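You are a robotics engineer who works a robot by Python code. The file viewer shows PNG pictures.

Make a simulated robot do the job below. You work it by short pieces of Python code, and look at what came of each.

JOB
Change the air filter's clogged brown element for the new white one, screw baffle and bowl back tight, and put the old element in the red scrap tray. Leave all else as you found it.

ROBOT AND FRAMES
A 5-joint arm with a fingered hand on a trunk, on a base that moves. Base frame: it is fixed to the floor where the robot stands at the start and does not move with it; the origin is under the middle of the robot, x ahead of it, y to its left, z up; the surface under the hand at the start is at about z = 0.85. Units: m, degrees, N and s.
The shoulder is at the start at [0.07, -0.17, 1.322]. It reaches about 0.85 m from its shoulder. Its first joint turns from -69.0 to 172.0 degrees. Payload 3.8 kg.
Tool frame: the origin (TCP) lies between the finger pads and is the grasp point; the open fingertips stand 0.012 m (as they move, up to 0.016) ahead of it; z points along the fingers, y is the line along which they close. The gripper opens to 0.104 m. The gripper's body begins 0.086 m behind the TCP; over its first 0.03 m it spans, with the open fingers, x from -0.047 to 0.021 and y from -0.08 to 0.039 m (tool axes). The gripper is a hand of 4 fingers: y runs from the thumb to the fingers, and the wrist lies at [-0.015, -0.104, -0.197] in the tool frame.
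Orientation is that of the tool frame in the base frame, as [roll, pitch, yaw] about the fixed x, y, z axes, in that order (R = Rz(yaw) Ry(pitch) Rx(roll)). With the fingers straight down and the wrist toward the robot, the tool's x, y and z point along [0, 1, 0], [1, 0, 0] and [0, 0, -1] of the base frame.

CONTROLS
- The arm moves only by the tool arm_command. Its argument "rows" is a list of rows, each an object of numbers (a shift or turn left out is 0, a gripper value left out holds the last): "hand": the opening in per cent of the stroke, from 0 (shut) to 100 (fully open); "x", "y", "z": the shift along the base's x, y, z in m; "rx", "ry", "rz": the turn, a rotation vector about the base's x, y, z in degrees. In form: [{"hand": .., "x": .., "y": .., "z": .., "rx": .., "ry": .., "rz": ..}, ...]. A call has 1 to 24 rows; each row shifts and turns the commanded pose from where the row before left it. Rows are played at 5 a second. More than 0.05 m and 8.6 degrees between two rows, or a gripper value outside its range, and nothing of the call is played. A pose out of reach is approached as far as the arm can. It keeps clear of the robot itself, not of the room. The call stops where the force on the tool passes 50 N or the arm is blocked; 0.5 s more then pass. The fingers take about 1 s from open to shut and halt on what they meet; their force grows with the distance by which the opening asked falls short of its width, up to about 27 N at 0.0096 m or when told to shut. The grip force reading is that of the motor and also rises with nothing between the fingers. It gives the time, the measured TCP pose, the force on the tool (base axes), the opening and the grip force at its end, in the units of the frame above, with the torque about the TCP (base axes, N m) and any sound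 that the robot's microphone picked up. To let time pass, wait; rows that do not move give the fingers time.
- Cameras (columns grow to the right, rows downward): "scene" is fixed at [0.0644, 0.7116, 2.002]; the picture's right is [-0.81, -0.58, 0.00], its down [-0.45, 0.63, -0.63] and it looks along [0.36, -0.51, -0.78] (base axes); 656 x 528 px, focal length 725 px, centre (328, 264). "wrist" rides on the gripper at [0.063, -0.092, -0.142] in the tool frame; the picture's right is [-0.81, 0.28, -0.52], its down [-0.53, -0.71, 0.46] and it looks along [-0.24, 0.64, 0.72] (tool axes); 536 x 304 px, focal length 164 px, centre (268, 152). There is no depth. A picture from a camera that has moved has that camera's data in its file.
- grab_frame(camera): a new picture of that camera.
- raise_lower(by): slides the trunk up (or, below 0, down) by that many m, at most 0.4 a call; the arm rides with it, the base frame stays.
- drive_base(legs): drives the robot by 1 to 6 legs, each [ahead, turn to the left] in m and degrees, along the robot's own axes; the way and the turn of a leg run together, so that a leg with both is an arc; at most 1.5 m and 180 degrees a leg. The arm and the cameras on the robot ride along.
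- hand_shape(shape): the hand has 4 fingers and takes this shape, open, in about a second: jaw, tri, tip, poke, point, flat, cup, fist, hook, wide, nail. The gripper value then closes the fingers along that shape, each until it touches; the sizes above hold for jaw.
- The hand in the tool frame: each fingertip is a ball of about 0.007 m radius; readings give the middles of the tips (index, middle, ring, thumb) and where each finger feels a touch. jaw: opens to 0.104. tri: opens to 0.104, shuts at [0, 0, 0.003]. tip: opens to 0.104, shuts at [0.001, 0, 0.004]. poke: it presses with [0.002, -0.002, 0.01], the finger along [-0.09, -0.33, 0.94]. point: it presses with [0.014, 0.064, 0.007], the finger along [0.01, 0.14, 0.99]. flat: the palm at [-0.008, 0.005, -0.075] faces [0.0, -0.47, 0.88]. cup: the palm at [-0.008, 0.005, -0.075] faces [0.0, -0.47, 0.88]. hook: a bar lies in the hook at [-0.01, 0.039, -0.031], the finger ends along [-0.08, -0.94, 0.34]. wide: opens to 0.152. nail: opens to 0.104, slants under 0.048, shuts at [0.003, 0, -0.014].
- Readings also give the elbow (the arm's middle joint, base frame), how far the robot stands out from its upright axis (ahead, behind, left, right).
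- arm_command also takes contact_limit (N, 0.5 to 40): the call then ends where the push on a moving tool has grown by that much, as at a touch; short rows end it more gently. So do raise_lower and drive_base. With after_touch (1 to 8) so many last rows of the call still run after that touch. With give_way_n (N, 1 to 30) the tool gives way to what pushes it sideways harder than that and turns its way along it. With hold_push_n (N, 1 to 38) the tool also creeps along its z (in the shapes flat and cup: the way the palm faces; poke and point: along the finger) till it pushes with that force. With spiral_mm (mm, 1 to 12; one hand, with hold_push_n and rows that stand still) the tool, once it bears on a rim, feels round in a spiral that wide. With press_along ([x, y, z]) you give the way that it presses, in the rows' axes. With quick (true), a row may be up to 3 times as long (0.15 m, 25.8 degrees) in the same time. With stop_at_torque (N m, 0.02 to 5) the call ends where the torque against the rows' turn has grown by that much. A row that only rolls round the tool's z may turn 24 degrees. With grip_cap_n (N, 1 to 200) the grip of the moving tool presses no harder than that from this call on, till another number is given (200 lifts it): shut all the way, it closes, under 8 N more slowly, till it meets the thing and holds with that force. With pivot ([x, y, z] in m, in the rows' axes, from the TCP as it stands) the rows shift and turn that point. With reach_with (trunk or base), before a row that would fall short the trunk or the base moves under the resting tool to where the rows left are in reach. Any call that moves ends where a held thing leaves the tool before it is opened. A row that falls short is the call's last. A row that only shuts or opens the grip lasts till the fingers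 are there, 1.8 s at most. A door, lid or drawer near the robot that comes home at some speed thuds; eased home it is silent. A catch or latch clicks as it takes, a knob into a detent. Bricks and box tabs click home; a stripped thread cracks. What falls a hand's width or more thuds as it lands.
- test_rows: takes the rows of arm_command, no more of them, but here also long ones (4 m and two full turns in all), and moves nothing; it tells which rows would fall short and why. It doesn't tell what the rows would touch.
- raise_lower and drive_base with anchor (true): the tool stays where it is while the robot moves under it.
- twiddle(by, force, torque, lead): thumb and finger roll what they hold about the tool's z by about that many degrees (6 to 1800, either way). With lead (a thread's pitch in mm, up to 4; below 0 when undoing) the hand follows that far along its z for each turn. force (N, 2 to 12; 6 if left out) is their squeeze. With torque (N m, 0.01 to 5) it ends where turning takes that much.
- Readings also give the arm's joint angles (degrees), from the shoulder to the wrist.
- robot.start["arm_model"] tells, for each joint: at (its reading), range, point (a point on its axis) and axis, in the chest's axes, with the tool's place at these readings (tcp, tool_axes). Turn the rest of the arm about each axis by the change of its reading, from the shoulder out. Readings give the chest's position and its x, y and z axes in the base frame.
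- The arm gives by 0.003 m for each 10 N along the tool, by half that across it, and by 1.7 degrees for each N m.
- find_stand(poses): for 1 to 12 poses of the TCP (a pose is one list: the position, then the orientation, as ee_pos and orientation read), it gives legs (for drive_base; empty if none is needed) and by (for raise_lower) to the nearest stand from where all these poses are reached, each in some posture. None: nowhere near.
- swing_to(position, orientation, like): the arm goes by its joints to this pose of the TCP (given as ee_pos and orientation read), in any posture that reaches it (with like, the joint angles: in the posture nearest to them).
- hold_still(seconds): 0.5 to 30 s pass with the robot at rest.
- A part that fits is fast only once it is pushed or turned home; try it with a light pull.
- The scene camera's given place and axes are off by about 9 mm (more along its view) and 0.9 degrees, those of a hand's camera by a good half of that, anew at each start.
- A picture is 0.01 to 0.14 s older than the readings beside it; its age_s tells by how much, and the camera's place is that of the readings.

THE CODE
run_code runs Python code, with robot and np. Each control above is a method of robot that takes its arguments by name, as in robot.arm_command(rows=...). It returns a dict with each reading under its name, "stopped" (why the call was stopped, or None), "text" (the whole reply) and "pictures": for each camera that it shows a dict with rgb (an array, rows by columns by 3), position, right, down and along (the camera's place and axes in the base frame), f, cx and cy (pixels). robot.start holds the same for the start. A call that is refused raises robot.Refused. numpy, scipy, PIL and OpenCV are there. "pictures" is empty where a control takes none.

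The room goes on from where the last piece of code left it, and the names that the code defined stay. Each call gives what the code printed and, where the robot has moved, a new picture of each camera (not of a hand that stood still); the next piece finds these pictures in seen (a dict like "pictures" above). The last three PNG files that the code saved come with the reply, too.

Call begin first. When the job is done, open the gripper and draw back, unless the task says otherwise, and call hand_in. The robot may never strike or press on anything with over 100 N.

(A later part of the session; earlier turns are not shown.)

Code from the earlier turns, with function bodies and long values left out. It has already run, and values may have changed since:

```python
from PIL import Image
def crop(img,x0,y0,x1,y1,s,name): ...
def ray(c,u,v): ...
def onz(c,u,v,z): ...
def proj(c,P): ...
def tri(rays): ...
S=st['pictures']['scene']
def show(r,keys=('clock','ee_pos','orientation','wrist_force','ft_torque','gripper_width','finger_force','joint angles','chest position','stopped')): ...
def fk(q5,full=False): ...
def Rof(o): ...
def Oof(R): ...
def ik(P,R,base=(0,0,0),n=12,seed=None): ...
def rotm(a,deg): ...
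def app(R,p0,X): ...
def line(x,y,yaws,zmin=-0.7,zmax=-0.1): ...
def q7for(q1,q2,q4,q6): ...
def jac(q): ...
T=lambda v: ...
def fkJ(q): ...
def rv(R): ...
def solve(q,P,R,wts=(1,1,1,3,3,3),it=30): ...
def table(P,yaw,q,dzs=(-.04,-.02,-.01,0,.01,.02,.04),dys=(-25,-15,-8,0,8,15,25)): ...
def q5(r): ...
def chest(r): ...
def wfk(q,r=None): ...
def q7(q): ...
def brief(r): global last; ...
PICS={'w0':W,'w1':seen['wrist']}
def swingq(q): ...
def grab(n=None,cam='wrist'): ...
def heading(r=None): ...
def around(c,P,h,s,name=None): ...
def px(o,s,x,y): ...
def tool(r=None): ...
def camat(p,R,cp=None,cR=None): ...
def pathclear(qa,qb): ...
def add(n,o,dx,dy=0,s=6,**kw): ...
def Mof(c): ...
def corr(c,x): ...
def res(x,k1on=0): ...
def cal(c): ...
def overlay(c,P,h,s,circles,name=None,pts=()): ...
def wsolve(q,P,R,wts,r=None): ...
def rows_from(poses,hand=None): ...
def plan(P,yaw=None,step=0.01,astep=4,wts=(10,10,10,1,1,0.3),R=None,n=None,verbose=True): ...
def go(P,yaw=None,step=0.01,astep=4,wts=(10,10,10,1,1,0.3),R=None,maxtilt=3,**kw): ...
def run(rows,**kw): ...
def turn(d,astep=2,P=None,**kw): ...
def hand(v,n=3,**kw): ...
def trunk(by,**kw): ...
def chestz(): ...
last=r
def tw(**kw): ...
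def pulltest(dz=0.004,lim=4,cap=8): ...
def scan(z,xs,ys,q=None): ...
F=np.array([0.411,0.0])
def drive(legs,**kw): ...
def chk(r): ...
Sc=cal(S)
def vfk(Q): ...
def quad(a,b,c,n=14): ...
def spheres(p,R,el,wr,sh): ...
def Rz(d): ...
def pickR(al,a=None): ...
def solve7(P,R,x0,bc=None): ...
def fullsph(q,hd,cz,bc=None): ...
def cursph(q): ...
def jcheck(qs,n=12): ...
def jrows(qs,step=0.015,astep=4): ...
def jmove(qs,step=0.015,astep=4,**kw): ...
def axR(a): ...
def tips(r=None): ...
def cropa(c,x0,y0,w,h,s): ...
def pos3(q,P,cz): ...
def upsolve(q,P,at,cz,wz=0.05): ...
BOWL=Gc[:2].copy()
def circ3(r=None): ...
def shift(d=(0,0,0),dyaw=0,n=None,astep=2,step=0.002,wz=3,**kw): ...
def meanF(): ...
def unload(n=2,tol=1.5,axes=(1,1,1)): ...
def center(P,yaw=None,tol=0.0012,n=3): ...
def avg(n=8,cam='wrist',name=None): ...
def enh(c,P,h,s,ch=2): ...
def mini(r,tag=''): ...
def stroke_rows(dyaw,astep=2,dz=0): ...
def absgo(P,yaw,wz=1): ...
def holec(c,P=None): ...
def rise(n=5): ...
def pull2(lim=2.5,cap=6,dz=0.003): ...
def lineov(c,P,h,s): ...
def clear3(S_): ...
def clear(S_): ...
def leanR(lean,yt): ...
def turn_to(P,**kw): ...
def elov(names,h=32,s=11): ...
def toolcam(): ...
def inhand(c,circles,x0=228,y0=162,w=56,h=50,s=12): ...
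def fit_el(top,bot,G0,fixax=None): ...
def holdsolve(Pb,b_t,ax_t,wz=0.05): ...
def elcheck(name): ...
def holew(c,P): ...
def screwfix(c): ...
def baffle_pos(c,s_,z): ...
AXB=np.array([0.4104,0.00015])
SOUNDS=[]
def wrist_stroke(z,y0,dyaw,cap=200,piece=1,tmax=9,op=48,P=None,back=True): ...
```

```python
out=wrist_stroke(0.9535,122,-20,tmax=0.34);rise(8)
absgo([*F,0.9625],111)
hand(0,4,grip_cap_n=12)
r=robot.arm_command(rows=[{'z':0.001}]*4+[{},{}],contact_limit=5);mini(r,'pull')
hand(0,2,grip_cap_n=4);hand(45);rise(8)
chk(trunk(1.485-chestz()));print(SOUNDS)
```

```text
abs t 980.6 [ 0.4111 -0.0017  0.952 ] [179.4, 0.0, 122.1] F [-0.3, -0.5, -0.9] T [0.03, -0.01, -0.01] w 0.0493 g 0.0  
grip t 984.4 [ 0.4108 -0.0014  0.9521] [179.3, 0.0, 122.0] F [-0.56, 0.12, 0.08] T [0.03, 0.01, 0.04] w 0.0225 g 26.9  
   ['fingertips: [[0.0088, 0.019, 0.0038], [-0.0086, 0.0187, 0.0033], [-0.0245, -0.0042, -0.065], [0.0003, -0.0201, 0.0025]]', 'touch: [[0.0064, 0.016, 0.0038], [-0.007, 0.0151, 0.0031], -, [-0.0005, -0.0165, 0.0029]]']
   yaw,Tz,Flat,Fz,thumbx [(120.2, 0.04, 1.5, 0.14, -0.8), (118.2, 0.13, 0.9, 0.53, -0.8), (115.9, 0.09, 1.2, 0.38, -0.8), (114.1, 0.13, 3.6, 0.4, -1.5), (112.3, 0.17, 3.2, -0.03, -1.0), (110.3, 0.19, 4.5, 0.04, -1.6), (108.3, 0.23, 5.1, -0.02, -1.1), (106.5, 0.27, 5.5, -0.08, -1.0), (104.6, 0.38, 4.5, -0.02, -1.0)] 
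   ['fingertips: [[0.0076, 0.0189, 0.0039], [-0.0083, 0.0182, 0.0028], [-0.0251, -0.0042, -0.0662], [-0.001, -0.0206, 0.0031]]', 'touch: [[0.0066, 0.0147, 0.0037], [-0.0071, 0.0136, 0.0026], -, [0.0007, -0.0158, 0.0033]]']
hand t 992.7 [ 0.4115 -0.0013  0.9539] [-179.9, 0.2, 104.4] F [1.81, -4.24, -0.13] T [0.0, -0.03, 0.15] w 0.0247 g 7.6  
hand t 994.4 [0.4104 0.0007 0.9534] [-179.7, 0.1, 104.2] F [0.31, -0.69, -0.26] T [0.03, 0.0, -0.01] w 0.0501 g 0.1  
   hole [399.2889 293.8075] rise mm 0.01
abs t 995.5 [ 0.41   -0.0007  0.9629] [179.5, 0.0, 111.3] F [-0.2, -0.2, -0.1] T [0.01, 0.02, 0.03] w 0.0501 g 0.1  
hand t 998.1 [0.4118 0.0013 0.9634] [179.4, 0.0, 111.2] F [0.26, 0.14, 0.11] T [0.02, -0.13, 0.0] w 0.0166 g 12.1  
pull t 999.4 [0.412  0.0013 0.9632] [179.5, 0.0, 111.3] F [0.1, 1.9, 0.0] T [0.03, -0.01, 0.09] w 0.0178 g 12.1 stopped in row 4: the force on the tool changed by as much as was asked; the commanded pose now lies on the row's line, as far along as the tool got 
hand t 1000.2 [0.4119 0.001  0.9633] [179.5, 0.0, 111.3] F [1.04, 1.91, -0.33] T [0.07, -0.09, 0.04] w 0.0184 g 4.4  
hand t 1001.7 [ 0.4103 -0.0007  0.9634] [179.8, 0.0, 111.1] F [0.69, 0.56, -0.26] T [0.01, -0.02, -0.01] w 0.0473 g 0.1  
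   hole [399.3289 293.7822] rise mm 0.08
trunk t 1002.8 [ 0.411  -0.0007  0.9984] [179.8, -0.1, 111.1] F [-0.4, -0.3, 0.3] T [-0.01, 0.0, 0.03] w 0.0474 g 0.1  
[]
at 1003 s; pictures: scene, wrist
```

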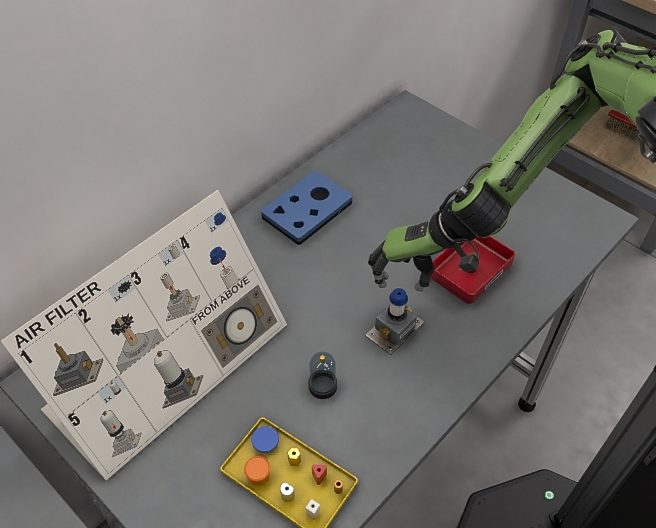

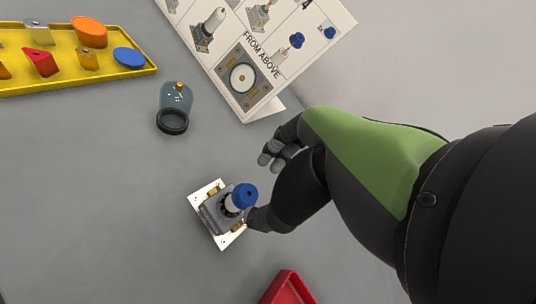

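```python
absgo([*F,1.035],109,wz=0.1)
hand(72)
chk(drive([[0,68.8-heading()]]))
qB,e=wsolve([-54,92,114,-25,100],[*BOWL,1.045],Rof([180,0,143]),(10,10,10,3,3,0.02));print(qB,e,Oof(wfk(qB)[1]))
jcheck([q5(last),qB],8)
```

```text
abs t 1004.4 [ 0.4102 -0.0006  1.0363] [179.9, 0.0, 109.4] F [-0.6, -1.4, -0.1] T [0.0, -0.04, 0.01] w 0.0474 g 0.1  
hand t 1005.6 [0.4109 0.0001 1.0349] [179.9, -0.1, 109.4] F [0.01, -0.01, 0.11] T [-0.01, 0.02, 0.01] w 0.0743 g 0.0  
drive t 1007.1 [0.3943 0.1266 1.0343] [179.9, 0.0, 124.5] F [0.4, 0.5, -0.2] T [0.02, 0.0, -0.02] w 0.0743 g 0.0  
   base [-0.0818, 0.0006, 1.4844] 68.76
[-53.323   90.7464 111.2796 -25.8477  96.8095] [ 0.      0.     -0.0001 -0.0007  0.0003 -8.1812] [179.9951   0.0018 151.1812]
clear [0.086 0.08  0.077 0.076 0.076 0.078 0.081 0.086] 
  z [1.04 1.04 1.04 1.04 1.04 1.04 1.04 1.04] 
  x [0.39 0.4  0.41 0.42 0.43 0.44 0.44 0.45] 
  y [0.13 0.13 0.14 0.15 0.16 0.16 0.17 0.18]
at 1007 s; pictures: scene, wrist
```

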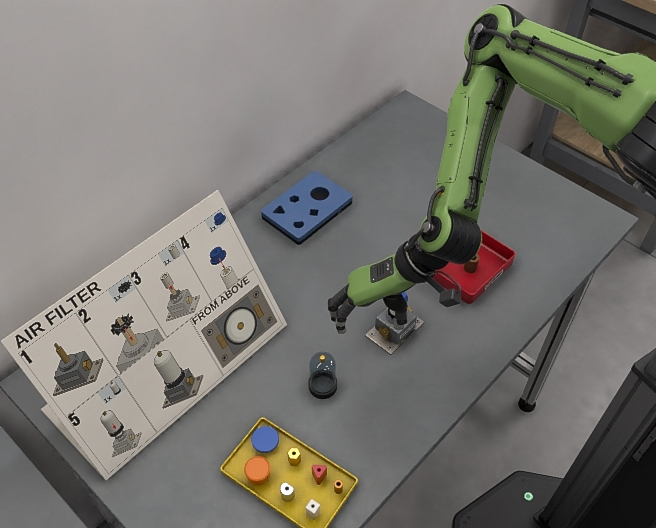

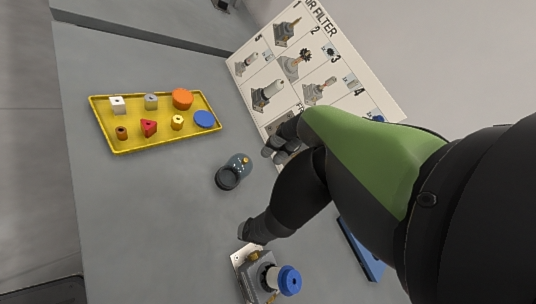

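```python
swingq(qB)
chk(trunk(0.985-last['ee_pos'][2],contact_limit=3))
c=avg(2,name='p0')
cs2=[(*BOWL,0.85,0.0255),(*BOWL,0.864,0.0255),(*BOWL,0.95,0.005)]
overlay(c,[*BOWL,0.9],40,9,cs2,'a.png');
```

```text
clock: 1008.6 | ee_pos: [0.4513, 0.1802, 1.0441] | orientation: [-180.0, -0.1, 151.3] | wrist_force: [-0.4, -0.3, 0.1] | ft_torque: [0.02, 0.03, -0.06] | gripper_width: 0.0743 | finger_force: 0.1 | joint angles: [-53.4, 91.0, 0.0, 111.1, 0.0, -25.5, 97.0] | chest position: [-0.082, 0.0007, 1.4845]
trunk t 1012.7 [0.4512 0.181  0.9842] [-180.0, -0.1, 151.2] F [0.2, -0.8, 0.3] T [0.0, -0.03, -0.02] w 0.0743 g 0.1
at 1013 s; pictures: scene, wrist, a.png
```

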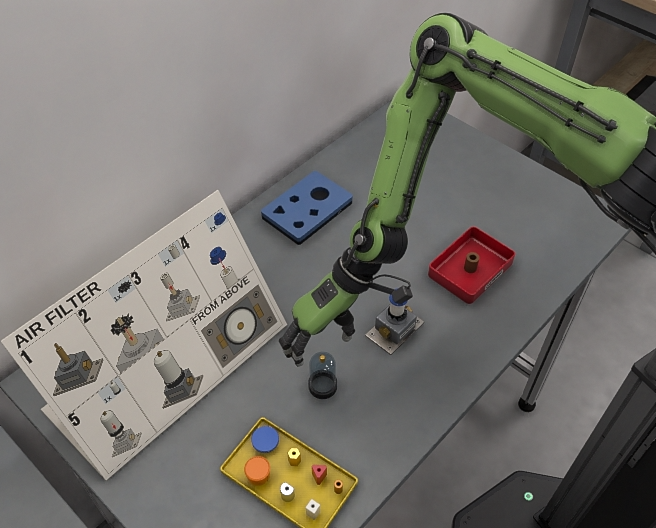

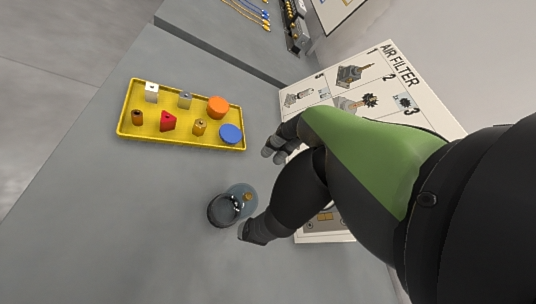

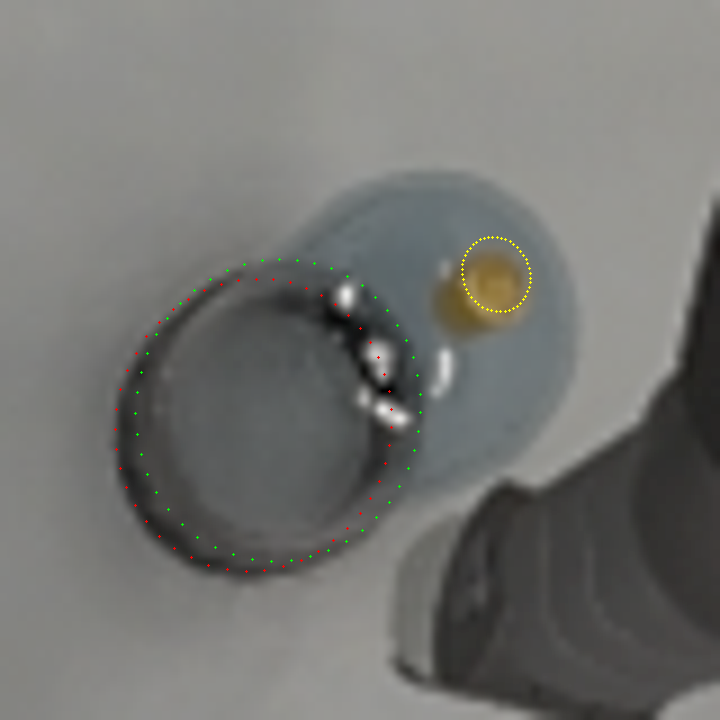

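```python
chk(trunk(0.917-last['ee_pos'][2],contact_limit=2))
hand(55,2)
hand(0,5,grip_cap_n=3);tips();circ3()
hand(0,4,grip_cap_n=11);tips();circ3()
ZG=last['ee_pos'][2];c0=avg(2,name='p1')
chk(trunk(0.012,contact_limit=4));mini(robot.hold_still(seconds=3));tips();avg(2,name='p2')
Image.fromarray(np.hstack([cropa(PICS[n],205,150,85,85,8) for n in ('p1','p2')])).save('a.png')
```

```text
trunk t 1017.4 [0.4519 0.1818 0.9173] [-180.0, -0.2, 151.2] F [0.5, -0.6, 0.0] T [0.0, 0.04, 0.03] w 0.0743 g 0.1  
hand t 1018.6 [0.4519 0.1816 0.9173] [-180.0, -0.1, 151.2] F [-0.02, 0.06, -0.06] T [-0.02, 0.01, 0.0] w 0.0573 g 0.1  
hand t 1020.6 [0.4519 0.1816 0.9173] [-180.0, -0.2, 151.2] F [0.0, 0.25, 0.12] T [-0.01, -0.01, -0.02] w 0.0398 g 3.1  
   ['fingertips: [[0.0079, 0.0263, 0.0037], [-0.0087, 0.0273, 0.0039], [-0.0244, -0.0054, -0.0598], [-0.0002, -0.0297, 0.0028]]', 'touch: [[0.0068, 0.0205, 0.0042], [-0.0059, 0.0207, 0.0039], -, [0.0008, -0.0227, 0.0026]]']
   centre tool [-0.0021 -0.0008  0.0035] world [0.4533 0.1799 0.9138] r 0.0219
hand t 1021.5 [0.4517 0.1816 0.9173] [-180.0, -0.2, 151.2] F [-0.16, 0.14, -0.32] T [-0.03, -0.04, 0.05] w 0.0373 g 10.9  
   ['fingertips: [[0.0089, 0.0247, 0.0045], [-0.0089, 0.0266, 0.0042], [-0.0245, -0.0051, -0.0648], [0.0002, -0.0282, 0.0032]]', 'touch: [[0.0067, 0.0216, 0.0045], [-0.0065, 0.0198, 0.0037], -, [0.0001, -0.0231, 0.0026]]']
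   centre tool [-0.0028 -0.0005  0.004 ] world [0.4539 0.1798 0.9133] r 0.0208
trunk t 1022.8 [0.4521 0.1799 0.9298] [-180.0, -0.1, 151.2] F [0.1, 0.2, -1.2] T [0.03, -0.02, 0.01] w 0.0372 g 11.2  
 t 1025.8 [0.4521 0.1799 0.9297] [-180.0, -0.1, 151.2] F [-0.01, 0.05, -0.51] T [0.01, 0.02, 0.0] w 0.0376 g 10.9  
   ['fingertips: [[0.0089, 0.0247, 0.0045], [-0.0077, 0.0263, 0.0038], [-0.0252, -0.0037, -0.0655], [-0.0006, -0.028, 0.0027]]', 'touch: [[0.0068, 0.0202, 0.005], [-0.0058, 0.021, 0.0041], -, [0.0003, -0.0231, 0.003]]']
at 1026 s; pictures: scene, wrist, a.png
```

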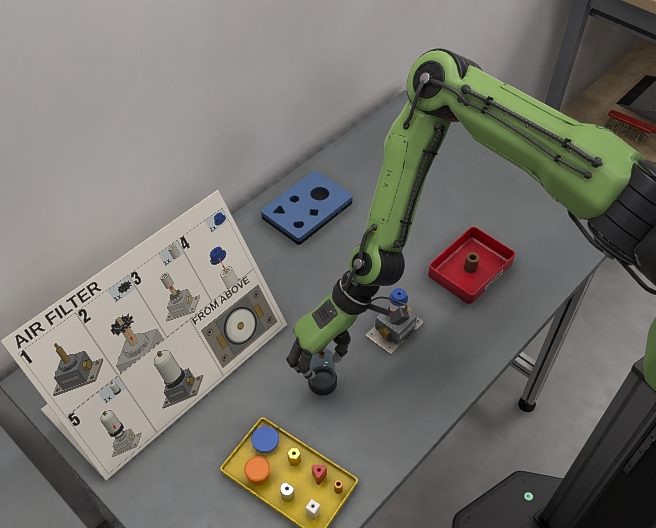

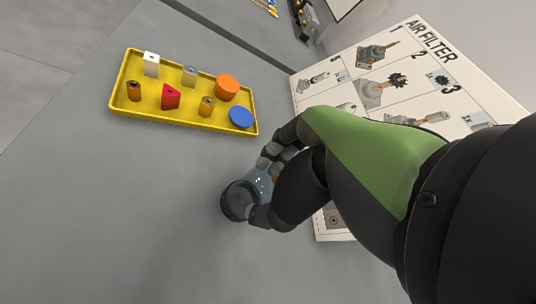

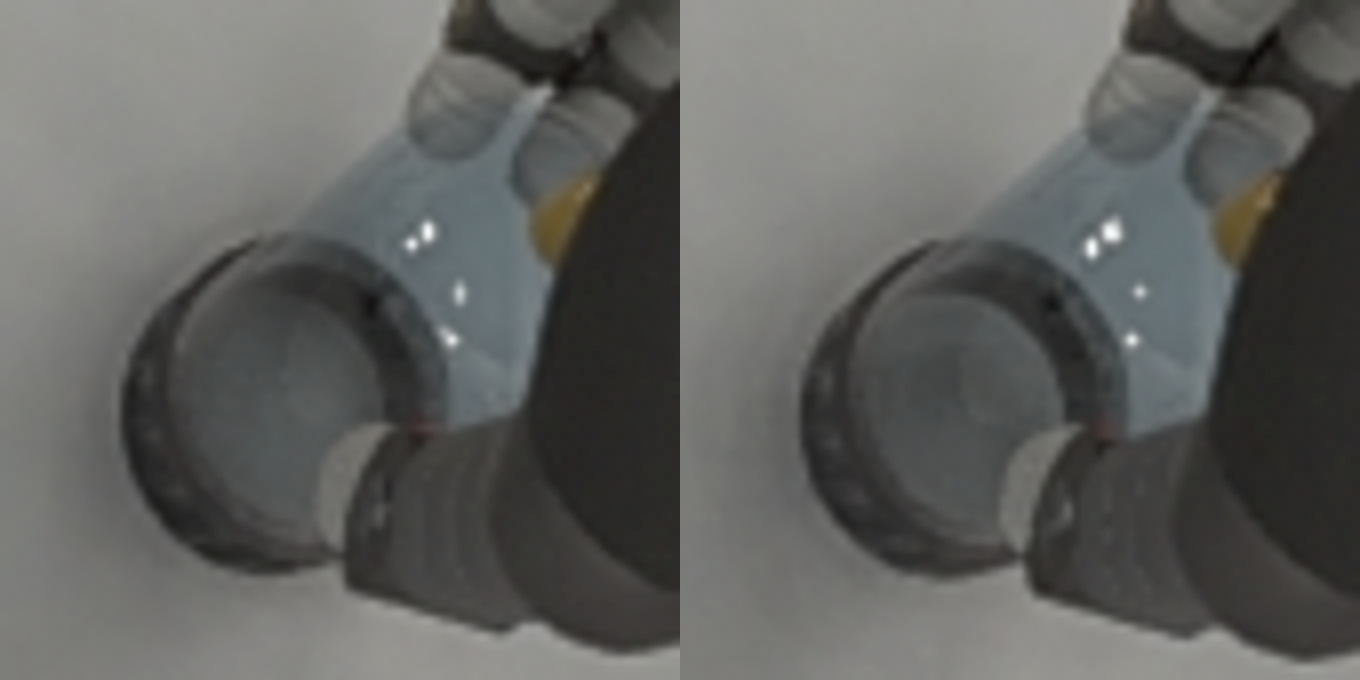

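```python
chk(trunk(1.486-chestz(),contact_limit=6));tips()
b=np.array(last['chest position'])[:2];rF=np.linalg.norm(F-b);ang=np.radians(heading()-53.9+np.degrees(np.arctan2(*(F-b)[::-1])))
Pt=np.r_[b+rF*np.array([np.cos(ang),np.sin(ang)]),1.046]
qT,e=wsolve([-54.5,78,128.5,-60,108],Pt,Rof([180,0,heading()+53]),(10,10,10,3,3,0.02));print(qT,e)
for t in (0.25,0.5,0.75): p,R=wfk(q5(last)+(qT-q5(last))*t);print(p,Oof(R))
chk(jmove([qT],step=0.008,astep=3,contact_limit=5));tips()
assert last['ee_pos'][2]>1.041
turn_to(F,contact_limit=3);tips()
def bowlov(name):
    c=avg(2,name=name);s_=avg(3,'scene','s'+name);zb=last['ee_pos'][2]-0.0673
    cs2=[(*AXB,zb,0.0252),(*AXB,zb+0.014,0.0252),(*AXB,zb+0.1,0.005),(*AXB,0.963,0.012)]
    Image.fromarray(np.hstack([overlay(c,[*F,zb+0.03],44,8,cs2),overlay(s_,[*F,zb+0.035],35,10,cs2)[:700].repeat(1,0)][:1]+[np.pad(overlay(s_,[*F,zb+0.035],35,10,cs2),((2,2),(0,0),(0,0)))])).save('a.png')
bowlov('q0')
```

```text
trunk t 1033.6 [0.4513 0.1803 1.0454] [-180.0, -0.2, 151.2] F [-0.4, 0.5, -0.1] T [0.03, 0.02, 0.02] w 0.0372 g 11.0  
   ['fingertips: [[0.009, 0.0239, 0.0043], [-0.0077, 0.0263, 0.0038], [-0.0252, -0.0037, -0.0655], [-0.0008, -0.0286, 0.0028]]', 'touch: [[0.0074, 0.0196, 0.0043], [-0.0062, 0.0213, 0.0035], -, [0.0008, -0.0236, 0.0034]]']
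[-53.4828  76.7881 128.2723 -59.4328 105.7318] [ 0.      0.     -0.     -0.      0.0001 -1.2837]
[0.4366 0.1672 1.0422] [179.9863  -0.1881 144.1526]
[0.4232 0.1544 1.041 ] [179.9266  -0.2039 137.0895]
[0.4092 0.1409 1.0423] [179.9374  -0.1503 130.0437]
 t 1037.2 [0.3976 0.1282 1.0466] [179.8, -0.1, 122.8] F [0.0, 0.1, -1.0] T [-0.02, 0.01, 0.03] w 0.0372 g 11.2  
   q [-53.7  77.4 128.4 -59.7 106.5]
   ['fingertips: [[0.009, 0.0239, 0.0043], [-0.0077, 0.0263, 0.0038], [-0.0252, -0.0037, -0.0655], [-0.0008, -0.0286, 0.0028]]', 'touch: [[0.0065, 0.0204, 0.0038], [-0.0058, 0.0209, 0.0039], -, [0.0015, -0.0231, 0.0038]]']
drive t 1039.8 [0.414  0.0011 1.0487] [179.8, 0.1, 108.0] F [0.5, -1.0, -0.7] T [0.01, -0.02, -0.02] w 0.0371 g 11.1  
   base [-0.0835, 0.0011, 1.4863] 53.81
   ['fingertips: [[0.009, 0.0239, 0.0043], [-0.0077, 0.0263, 0.0038], [-0.0252, -0.0037, -0.0655], [-0.0008, -0.0286, 0.0028]]', 'touch: [[0.008, 0.0199, 0.0041], [-0.0066, 0.0209, 0.0043], -, [-0.0007, -0.0228, 0.0026]]']
at 1040 s; pictures: scene, wrist, a.png
```

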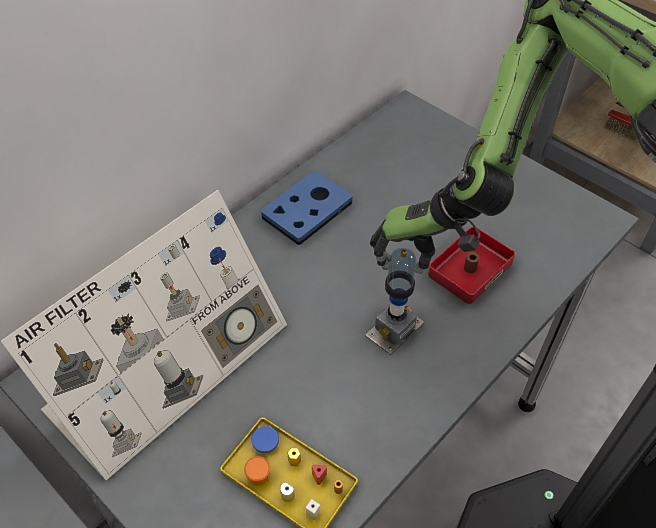

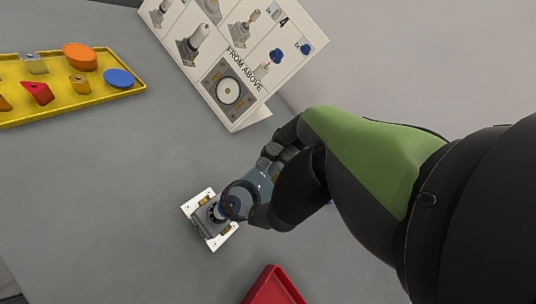

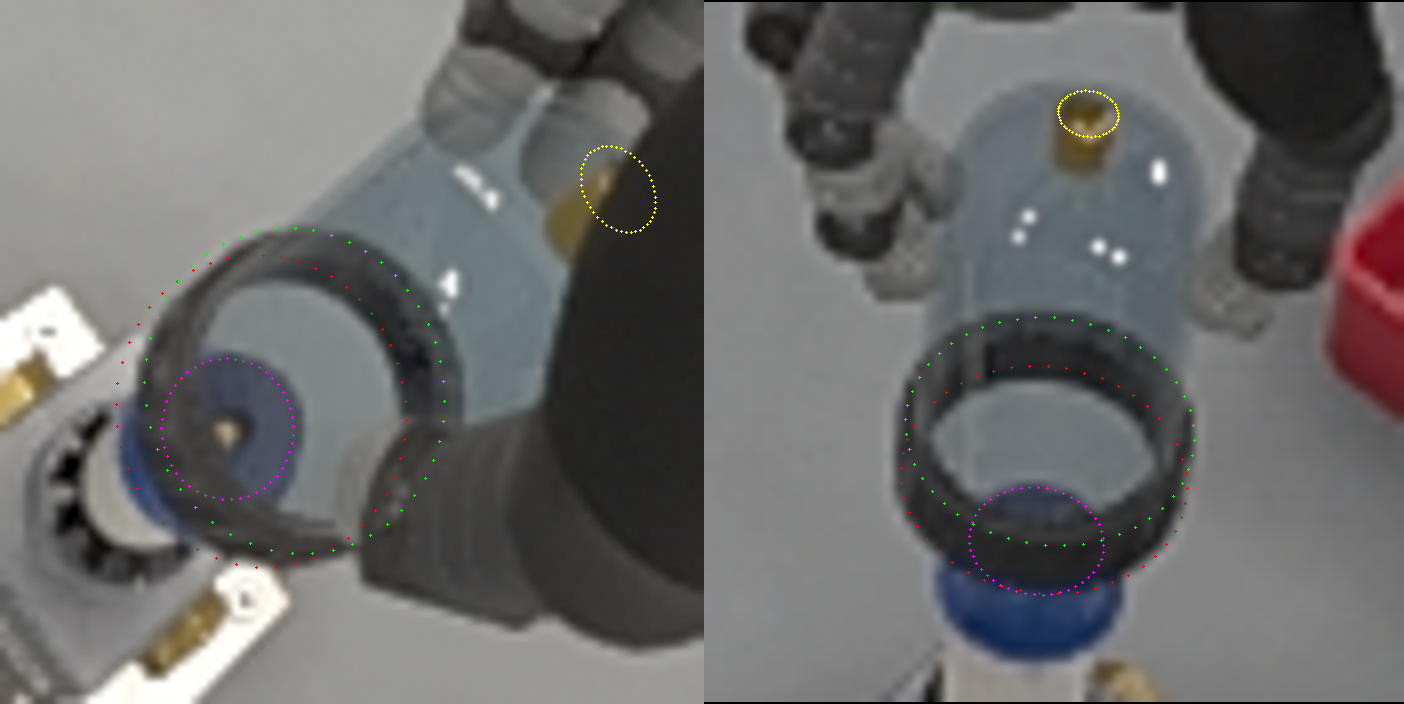

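```python
PT_=np.array([0.411,0.002])
chk(go([*PT_,1.04],108.5,step=0.003,wts=(10,10,10,3,3,0.05),contact_limit=2))
bowlov('q1')
```

```text
plan n 4 q [-51.5  72.5 127.1 -57.5  99.5] end err [ 0.   0.  -0.   0.   0.  -1.7] worst [0.  0.  0.  0.  0.  1.7]
 t 1040.9 [0.4102 0.0007 1.0378] [180.0, 0.0, 110.1] F [0.0, -0.2, -0.8] T [0.02, -0.01, -0.01] w 0.0371 g 10.6
at 1041 s; pictures: scene, wrist, a.png
```

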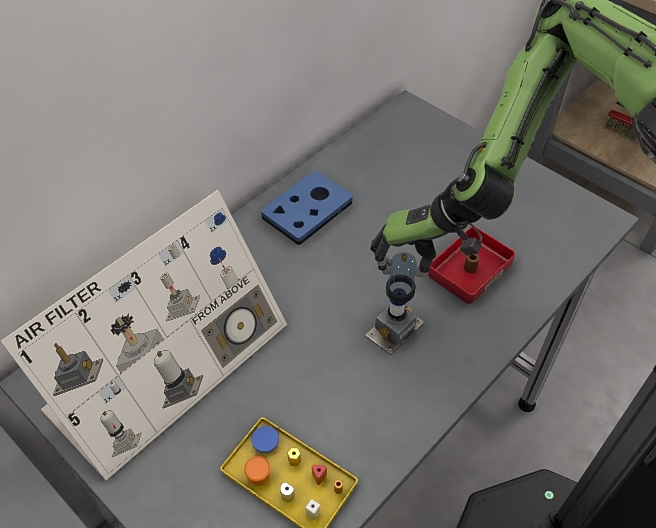

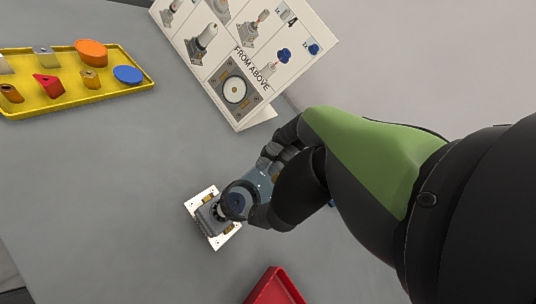

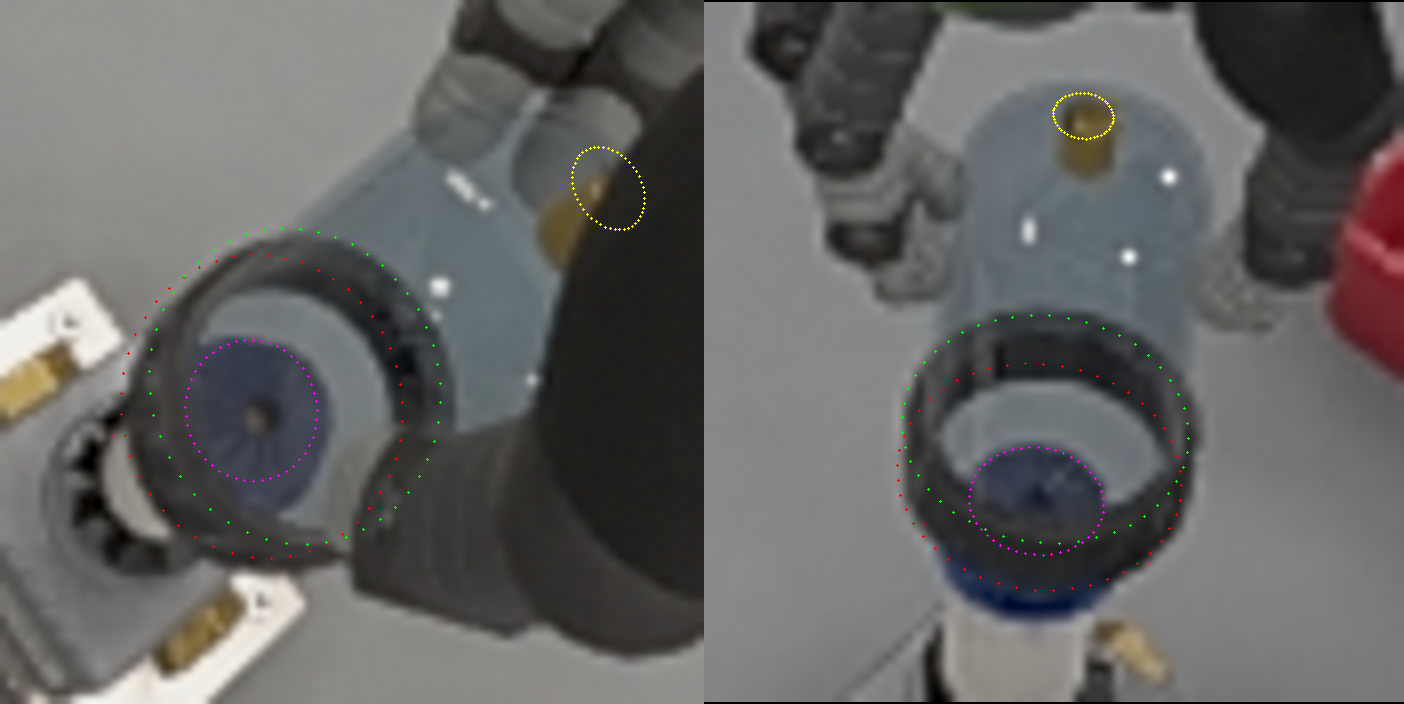

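```python
chk(go([*PT_,0.992],113,step=0.004,wts=(10,10,10,3,3,0.1),contact_limit=2))
chk(trunk(-0.014,contact_limit=2))
bowlov('q2')
```

```text
plan n 12 q [-40.6  51.4 119.6 -57.8  79.4] end err [ 0.  -0.   0.   0.1  0.1  6.7] worst [ 0.   0.   0.   0.1  0.3 10.2]
Traceback (most recent call last):
  File "code111", line 2, in <module>
    chk(go([*PT_,0.992],113,step=0.004,wts=(10,10,10,3,3,0.1),contact_limit=2))
        ~~^^^^^^^^^^^^^^^^^^^^^^^^^^^^^^^^^^^^^^^^^^^^^^^^^^^^^^^^^^^^^^^^^^^^
  File "code21", line 31, in go
    return run(rows,**kw)
  File "code25", line 7, in run
    r=robot.arm_command(rows=rows[i:i+24],**kw)
  File "code102", line 6, in _ac
    r=robot._ac(**kw)
Refused: row 11 steps farther than a row can; nothing moved
at 1041 s; pictures: scene, wrist
```

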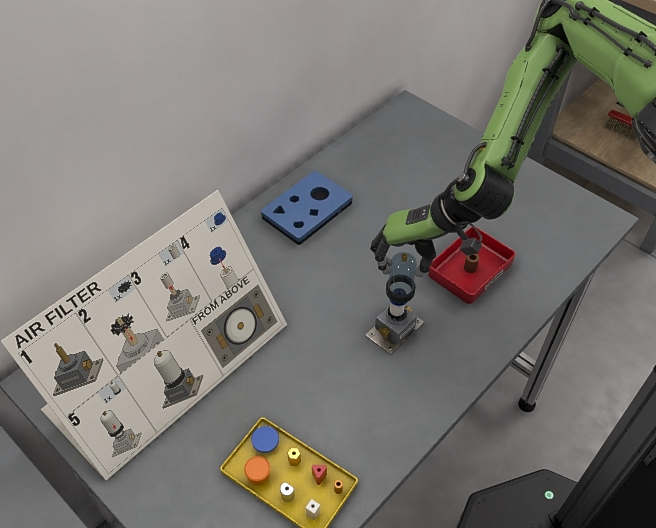

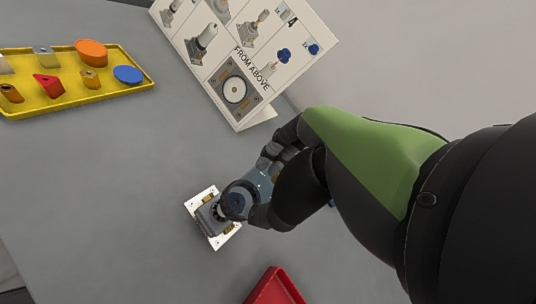

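```python
chk(go([*PT_,0.992],112,step=0.004,wts=(10,10,10,1,1,0.6),contact_limit=2,maxtilt=0.9))
chk(trunk(-0.014,contact_limit=2))
bowlov('q2')
```

```text
plan n 12 q [-42.7  54.1 118.9 -52.4  78. ] end err [ 0.  -0.   0.   0.2  0.4  0.1] worst [0.  0.  0.  0.2 0.4 0.1]
 t 1043.8 [0.4129 0.0012 0.9933] [179.5, 0.0, 112.2] F [0.7, 0.1, -0.6] T [-0.01, 0.0, 0.01] w 0.0375 g 11.2  
trunk t 1045.2 [0.4131 0.0018 0.9781] [179.5, 0.0, 112.1] F [-0.4, -0.4, -0.9] T [0.02, -0.05, -0.01] w 0.0375 g 10.7
at 1045 s; pictures: scene, wrist, a.png
```

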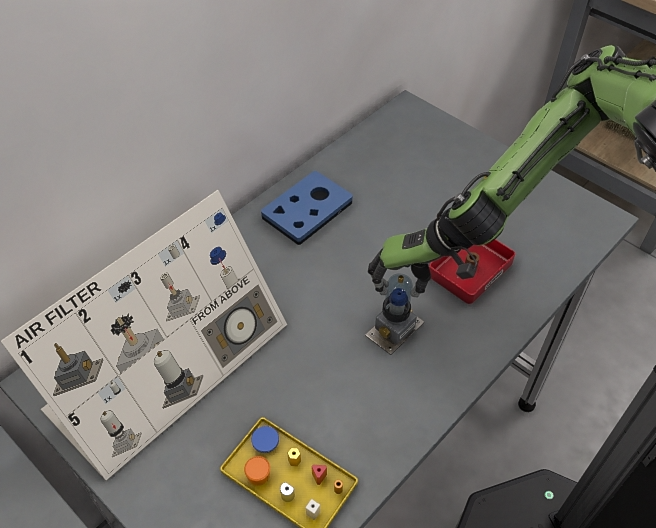

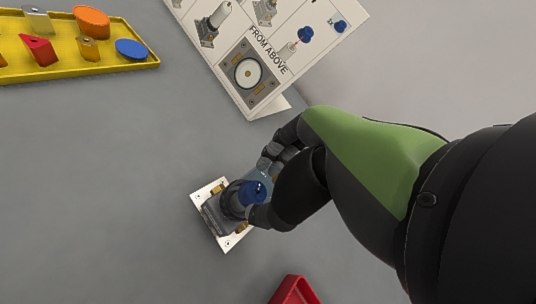

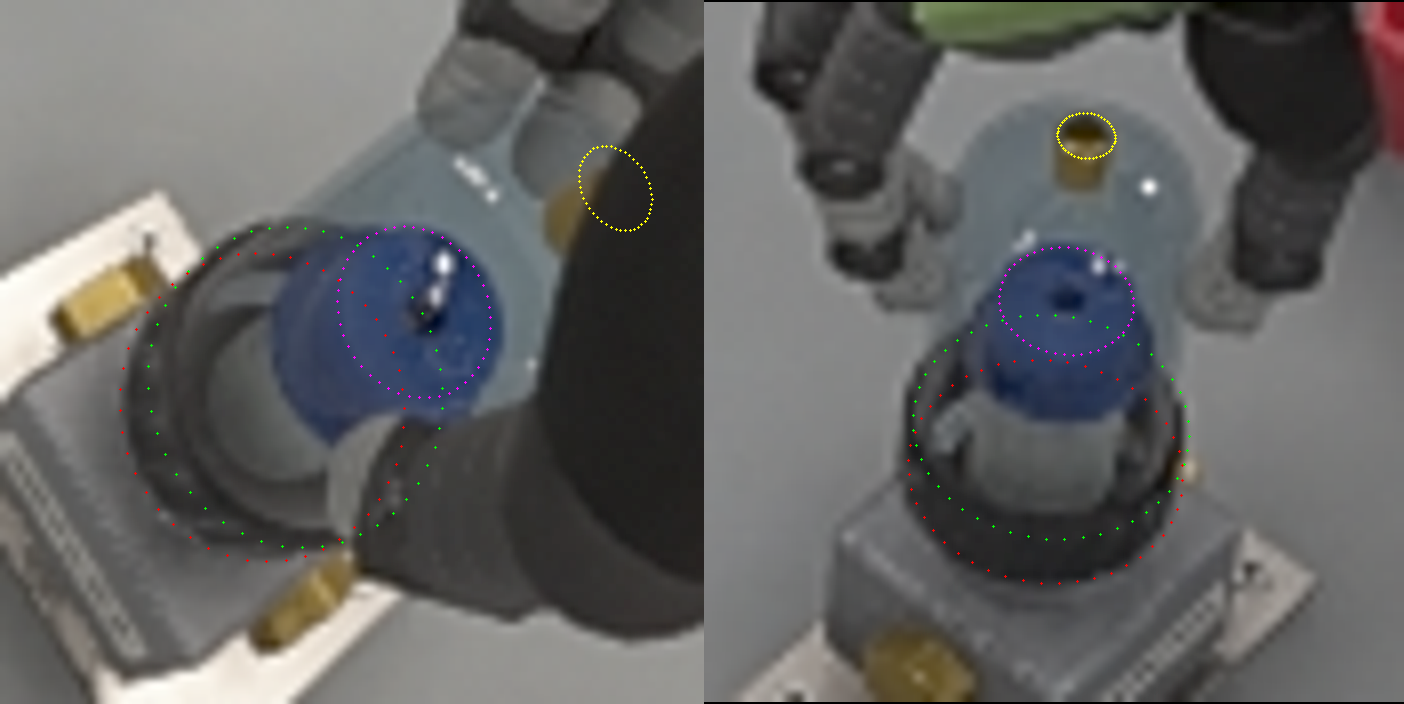

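```python
chk(shift([-0.0012,-0.001,0],wz=1))
r=trunk(-0.022,contact_limit=2.5);meanF();tips()
bowlov('q3')
```

```text
t 1045.9 [0.4111 0.0019 0.9784] [179.6, -0.1, 112.1] F [-0.8, 0.6, -0.2] T [-0.01, -0.01, 0.06] w 0.0375 g 11.1  
trunk t 1047.5 [0.4115 0.0022 0.9661] [179.6, -0.1, 112.1] F [1.0, 0.9, -0.8] T [-0.01, 0.02, -0.01] w 0.0365 g 10.8 the force on the tool changed by as much as was asked; the commanded pose is now the measured one 
hold t 1048.1 [0.4116 0.0022 0.9661] [179.6, -0.1, 112.1] F [0.0, 0.44, -0.74] T [-0.03, 0.01, 0.02] w 0.0365 g 10.8  
   ['fingertips: [[0.0077, 0.0251, 0.0039], [-0.0076, 0.0259, 0.004], [-0.0252, -0.0037, -0.0655], [0.0, -0.0294, 0.0036]]', 'touch: [[0.0054, 0.0209, 0.0032], [-0.0058, 0.0209, 0.0042], -, [0.0, -0.0228, 0.003]]']
at 1048 s; pictures: scene, wrist, a.png
```

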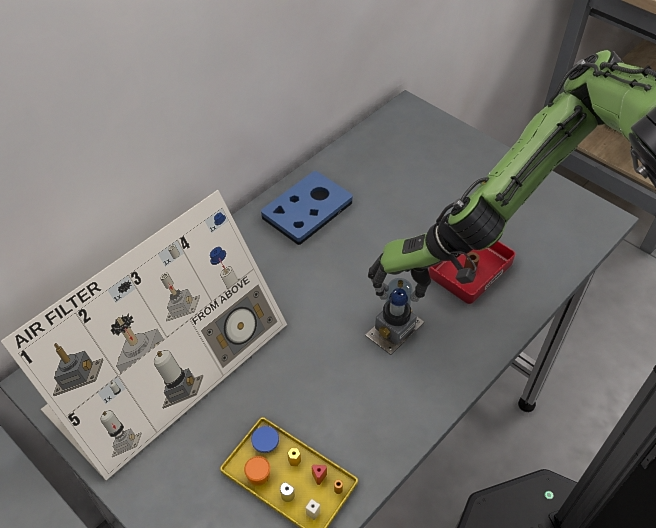

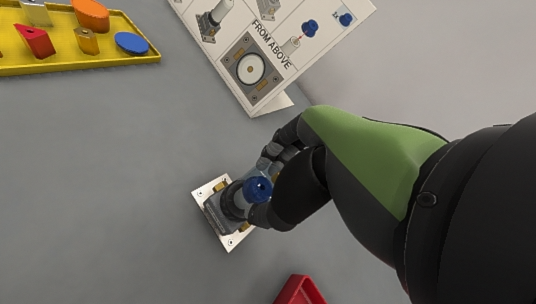

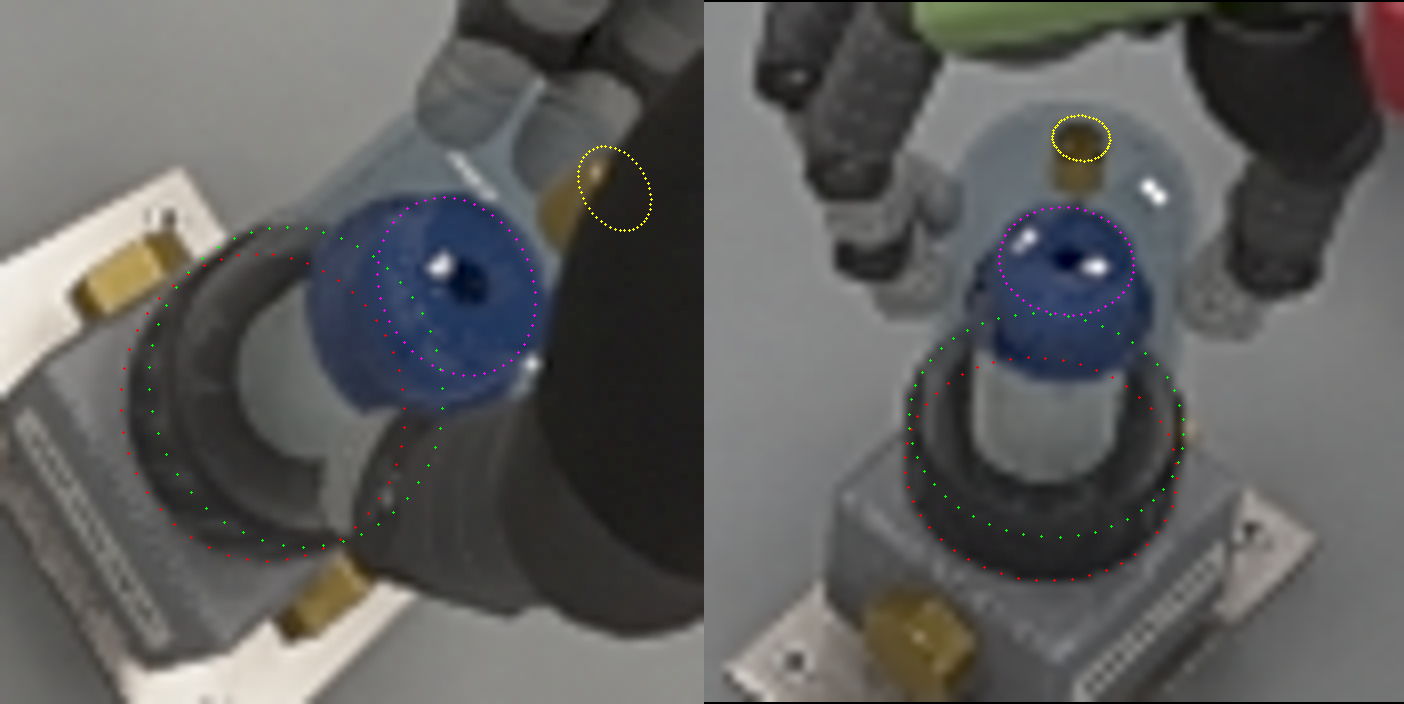

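```python
def collar(c):
    g=np.asarray(c['rgb'],float).mean(2);u,v=proj(Sc,[*AXB,0.893]);vs=[]
    for x in range(int(u)-3,int(u)+5):
        y0=int(v)+6;col=g[y0:y0+9,x];lo_=col[:3].min();hi_=np.median(col[-2:])
        vs.append(y0+np.clip((hi_-col)/(hi_-lo_),0,1)[:8].sum())
    return np.mean(vs)
C0=collar(S)
def brise(c=None):
    c=avg(5,'scene') if c is None else c;x=(C0-collar(c))/0.335;print('   bowl rise mm',round(x,2));return x
for n in ('sb0','sb1','sb2','sq3'): print(n,end='');brise(PICS[n])
r=trunk(-0.006,contact_limit=4);meanF();brise()
```

```text
sb0   bowl rise mm -0.05
sb1   bowl rise mm 1.23
sb2   bowl rise mm 3.25
sq3   bowl rise mm 2.85
trunk t 1049.0 [0.4115 0.0022 0.966 ] [179.6, 0.0, 112.1] F [0.7, 0.1, -0.3] T [0.0, 0.03, 0.01] w 0.0366 g 11.2 the force on the tool changed by as much as was asked; the commanded pose is now the measured one 
hold t 1049.6 [0.4115 0.0022 0.9659] [179.6, -0.1, 112.2] F [0.76, -0.01, 1.12] T [-0.03, 0.02, -0.01] w 0.0366 g 11.0  
   bowl rise mm 2.88
at 1050 s; pictures: scene, wrist
```

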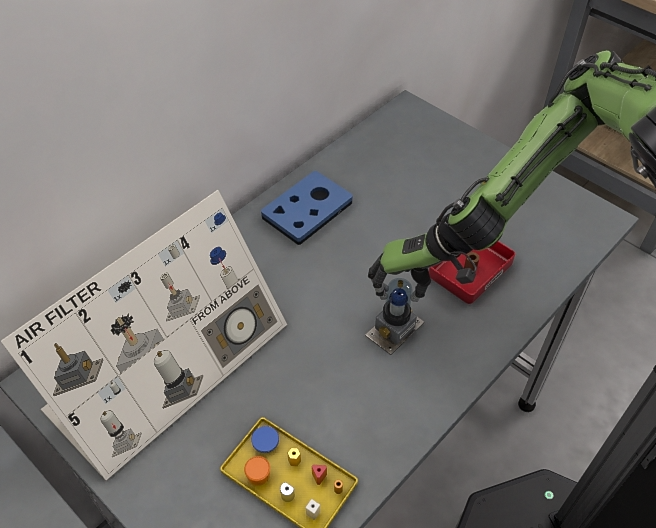

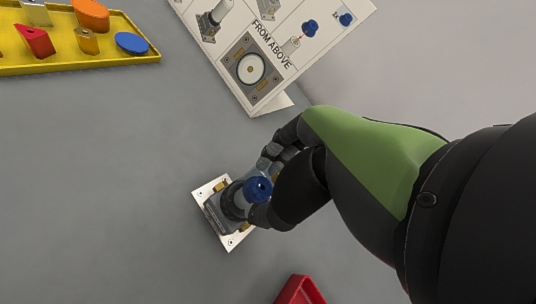

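```python
rows=stroke_rows(-12)
mini(robot.arm_command(rows=[{'z':-0.0006},{},{}]))
mini(robot.arm_command(rows=rows+[{},{}],stop_at_torque=0.25))
hand(0,2,grip_cap_n=3);hand(52,3);hand(72,3);brise()
absgo([*F,0.968],111)
chk(trunk(1.485-chestz()))
chk(go([*F,1.028],110))
r=robot.hand_shape(shape='tip');mini(r)
hand(66)
chk(go([*F,0.990],111,step=0.008,contact_limit=3))
absgo([*F,0.989],111)
chk(trunk(0.971-last['ee_pos'][2],contact_limit=3))
TOTW=0
r=tw(by=240,force=8);TOTW+=r['fingers rolled'];BR=brise()
```

```text
t 1050.3 [0.4115 0.0022 0.9657] [179.5, -0.1, 112.2] F [0.73, -0.26, 2.05] T [0.0, 0.03, 0.0] w 0.0366 g 11.0  
 t 1052.0 [0.4118 0.0026 0.9659] [-179.9, -0.3, 100.2] F [-0.44, -0.62, 0.78] T [0.0, -0.07, 0.05] w 0.0365 g 10.9  
hand t 1052.9 [0.4112 0.0023 0.9671] [-179.8, -0.3, 100.3] F [0.21, -1.19, 0.03] T [-0.02, -0.03, 0.03] w 0.0379 g 3.4  
hand t 1054.4 [0.4125 0.0023 0.9657] [-179.7, -0.2, 100.3] F [0.41, -0.05, 0.5] T [0.01, 0.02, -0.01] w 0.0546 g 0.0  
hand t 1055.6 [0.4126 0.0023 0.9657] [-179.7, -0.2, 100.3] F [-0.12, 0.21, -0.08] T [-0.02, -0.01, -0.01] w 0.0766 g 0.1  
   bowl rise mm 2.7
abs t 1056.5 [0.4105 0.0008 0.9678] [179.6, 0.0, 110.8] F [-0.6, -0.3, 0.2] T [0.0, -0.02, -0.02] w 0.0766 g 0.0  
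trunk t 1057.6 [ 0.4114 -0.0002  0.9942] [179.8, 0.1, 110.7] F [1.2, -0.1, 0.7] T [0.03, -0.01, 0.0] w 0.0766 g 0.0  
plan n 4 q [-49.6  68.3 125.7 -56.8  94.9] end err [ 0.   0.  -0.   0.   0.1 -0.1] worst [0.  0.  0.  0.1 0.2 0.2]
 t 1058.8 [ 0.4112 -0.0001  1.0273] [179.8, 0.2, 110.7] F [0.1, 0.9, 0.9] T [0.03, 0.02, 0.02] w 0.0766 g 0.0  
 t 1059.7 [ 0.4111 -0.0004  1.0271] [179.8, 0.2, 110.7] F [0.1, 1.4, 0.0] T [0.01, -0.02, -0.03] w 0.0967 g 0.0  
hand t 1061.5 [ 0.4112 -0.0004  1.0271] [179.8, 0.2, 110.7] F [-0.14, 0.15, -0.11] T [0.01, -0.01, 0.04] w 0.0687 g 0.0  
plan n 5 q [-42.8  54.1 118.9 -52.8  79. ] end err [ 0.  -0.   0.   0.2  0.3  0.1] worst [0.  0.  0.  0.2 0.3 0.2]
 t 1063.4 [0.4095 0.0004 0.9913] [179.7, -0.5, 110.6] F [-0.4, 0.5, -0.3] T [-0.02, -0.03, -0.02] w 0.0689 g 0.0  
abs t 1064.1 [0.4111 0.0004 0.9896] [179.9, -0.1, 111.0] F [0.1, 0.7, 0.8] T [-0.02, -0.01, -0.02] w 0.0689 g 0.1  
trunk t 1066.0 [0.4101 0.0007 0.9721] [179.9, -0.1, 111.0] F [0.5, -1.0, 0.4] T [0.01, 0.02, -0.04] w 0.0689 g 0.1 the force on the tool changed by as much as was asked; the commanded pose is now the measured one 
Traceback (most recent call last):
  File "code115", line 13, in <module>
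    chk(trunk(0.971-last['ee_pos'][2],contact_limit=3))
    ~~~^^^^^^^^^^^^^^^^^^^^^^^^^^^^^^^^^^^^^^^^^^^^^^^^
  File "code35", line 3, in chk
    assert not r['stopped'],r['stopped']
           ^^^^^^^^^^^^^^^^
AssertionError: the force on the tool changed by as much as was asked; the commanded pose is now the measured one
at 1066 s; pictures: scene, wrist
```

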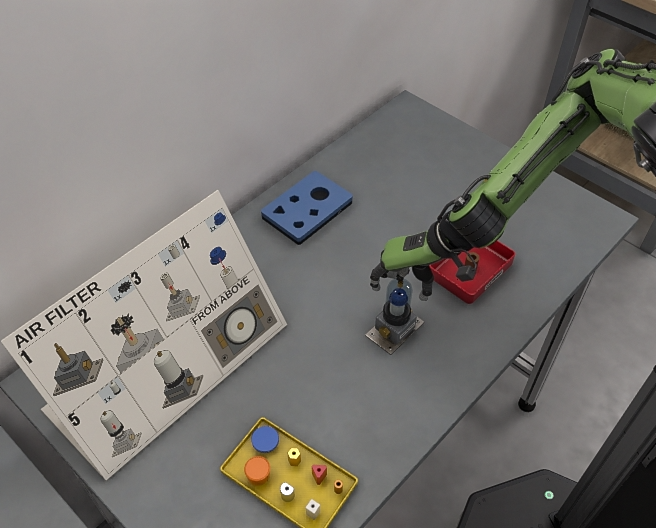

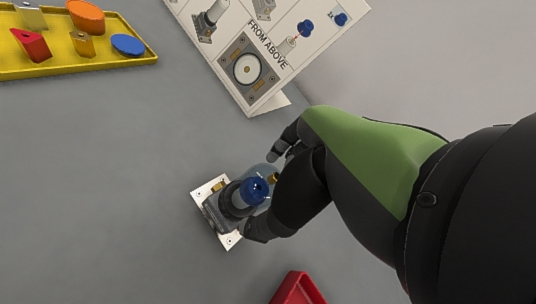

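```python
tips();trunk(0.0015);hand(55,2);tips()
TOTW=0;BR=brise()
for k in range(5):
    r0=BR
    r=tw(by=210,force=8);TOTW+=r['fingers rolled'];BR=brise()
    if r['stopped'] or r0-BR<0.2:break
print(TOTW,SOUNDS)
```

```text
['fingertips: [[0.0001, 0.0424, 0.0044], [-0.0087, -0.0032, -0.0472], [-0.0243, -0.0061, -0.0545], [0.0, -0.0423, 0.0031]]', 'touch: [-, [-0.0034, 0.0015, -0.026], -, -]']
trunk t 1066.7 [ 0.4115 -0.0003  0.9736] [179.8, -0.1, 111.0] F [-0.6, 0.1, 0.8] T [-0.02, 0.0, -0.02] w 0.0689 g 0.0  
hand t 1067.8 [ 0.4113 -0.0004  0.9734] [179.9, -0.1, 111.0] F [0.18, -0.03, 0.11] T [-0.01, -0.02, 0.0] w 0.0565 g 0.2  
   ['fingertips: [[-0.0005, 0.0357, 0.0039], [-0.0087, -0.0032, -0.0472], [-0.0243, -0.0061, -0.0545], [0.0, -0.0359, 0.0037]]']
   bowl rise mm 2.76
tw t 1084.8 [ 0.4113 -0.0005  0.9735] [179.9, -0.1, 111.0] F [0.78, 0.17, -0.06] T [0.0, -0.01, -0.02] w 0.0418 g 0.1  
    ['fingertips: [[0.0085, 0.0309, 0.0041], [-0.0088, -0.0035, -0.046], [-0.0247, -0.0062, -0.0533], [-0.0094, -0.0306, 0.0037]]', 'fingers rolled: 209.0', 'strokes: 7']
   bowl rise mm 1.95
tw t 1101.6 [ 0.4114 -0.0004  0.9735] [179.9, -0.1, 111.0] F [0.39, 0.02, 0.21] T [-0.05, 0.02, -0.02] w 0.0454 g 0.0  
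    ['fingertips: [[0.0079, 0.0316, 0.004], [-0.0087, -0.0028, -0.0454], [-0.0247, -0.0062, -0.0533], [-0.0095, -0.0316, 0.0025]]', 'fingers rolled: 209.0', 'strokes: 7']
   bowl rise mm 1.05
tw t 1118.2 [ 0.4113 -0.0005  0.9735] [179.9, -0.1, 111.0] F [0.01, -0.37, 0.03] T [-0.01, 0.01, 0.03] w 0.0406 g 0.0  
    ['fingertips: [[0.0084, 0.0307, 0.0042], [-0.0087, -0.0028, -0.0454], [-0.0247, -0.0062, -0.0533], [-0.0108, -0.0312, 0.0037]]', 'fingers rolled: 208.0', 'strokes: 7']
   bowl rise mm 0.55
tw t 1135.0 [ 0.4113 -0.0002  0.9733] [179.8, -0.1, 111.0] F [0.13, 0.37, 0.15] T [0.0, 0.0, 0.02] w 0.0459 g 0.1 it turns too hard, or the strokes slip, at about 0.17 N m 
    ['fingertips: [[0.0055, 0.0323, 0.0044], [-0.0087, -0.0028, -0.0454], [-0.025, -0.0053, -0.0532], [-0.008, -0.0307, 0.0032]]', 'fingers rolled: 203.0', 'strokes: 7', 'stopped: it turns too hard, or the strokes slip, at about 0.17 N m']
   bowl rise mm -0.18
829.0 []
at 1135 s; pictures: scene, wrist
```

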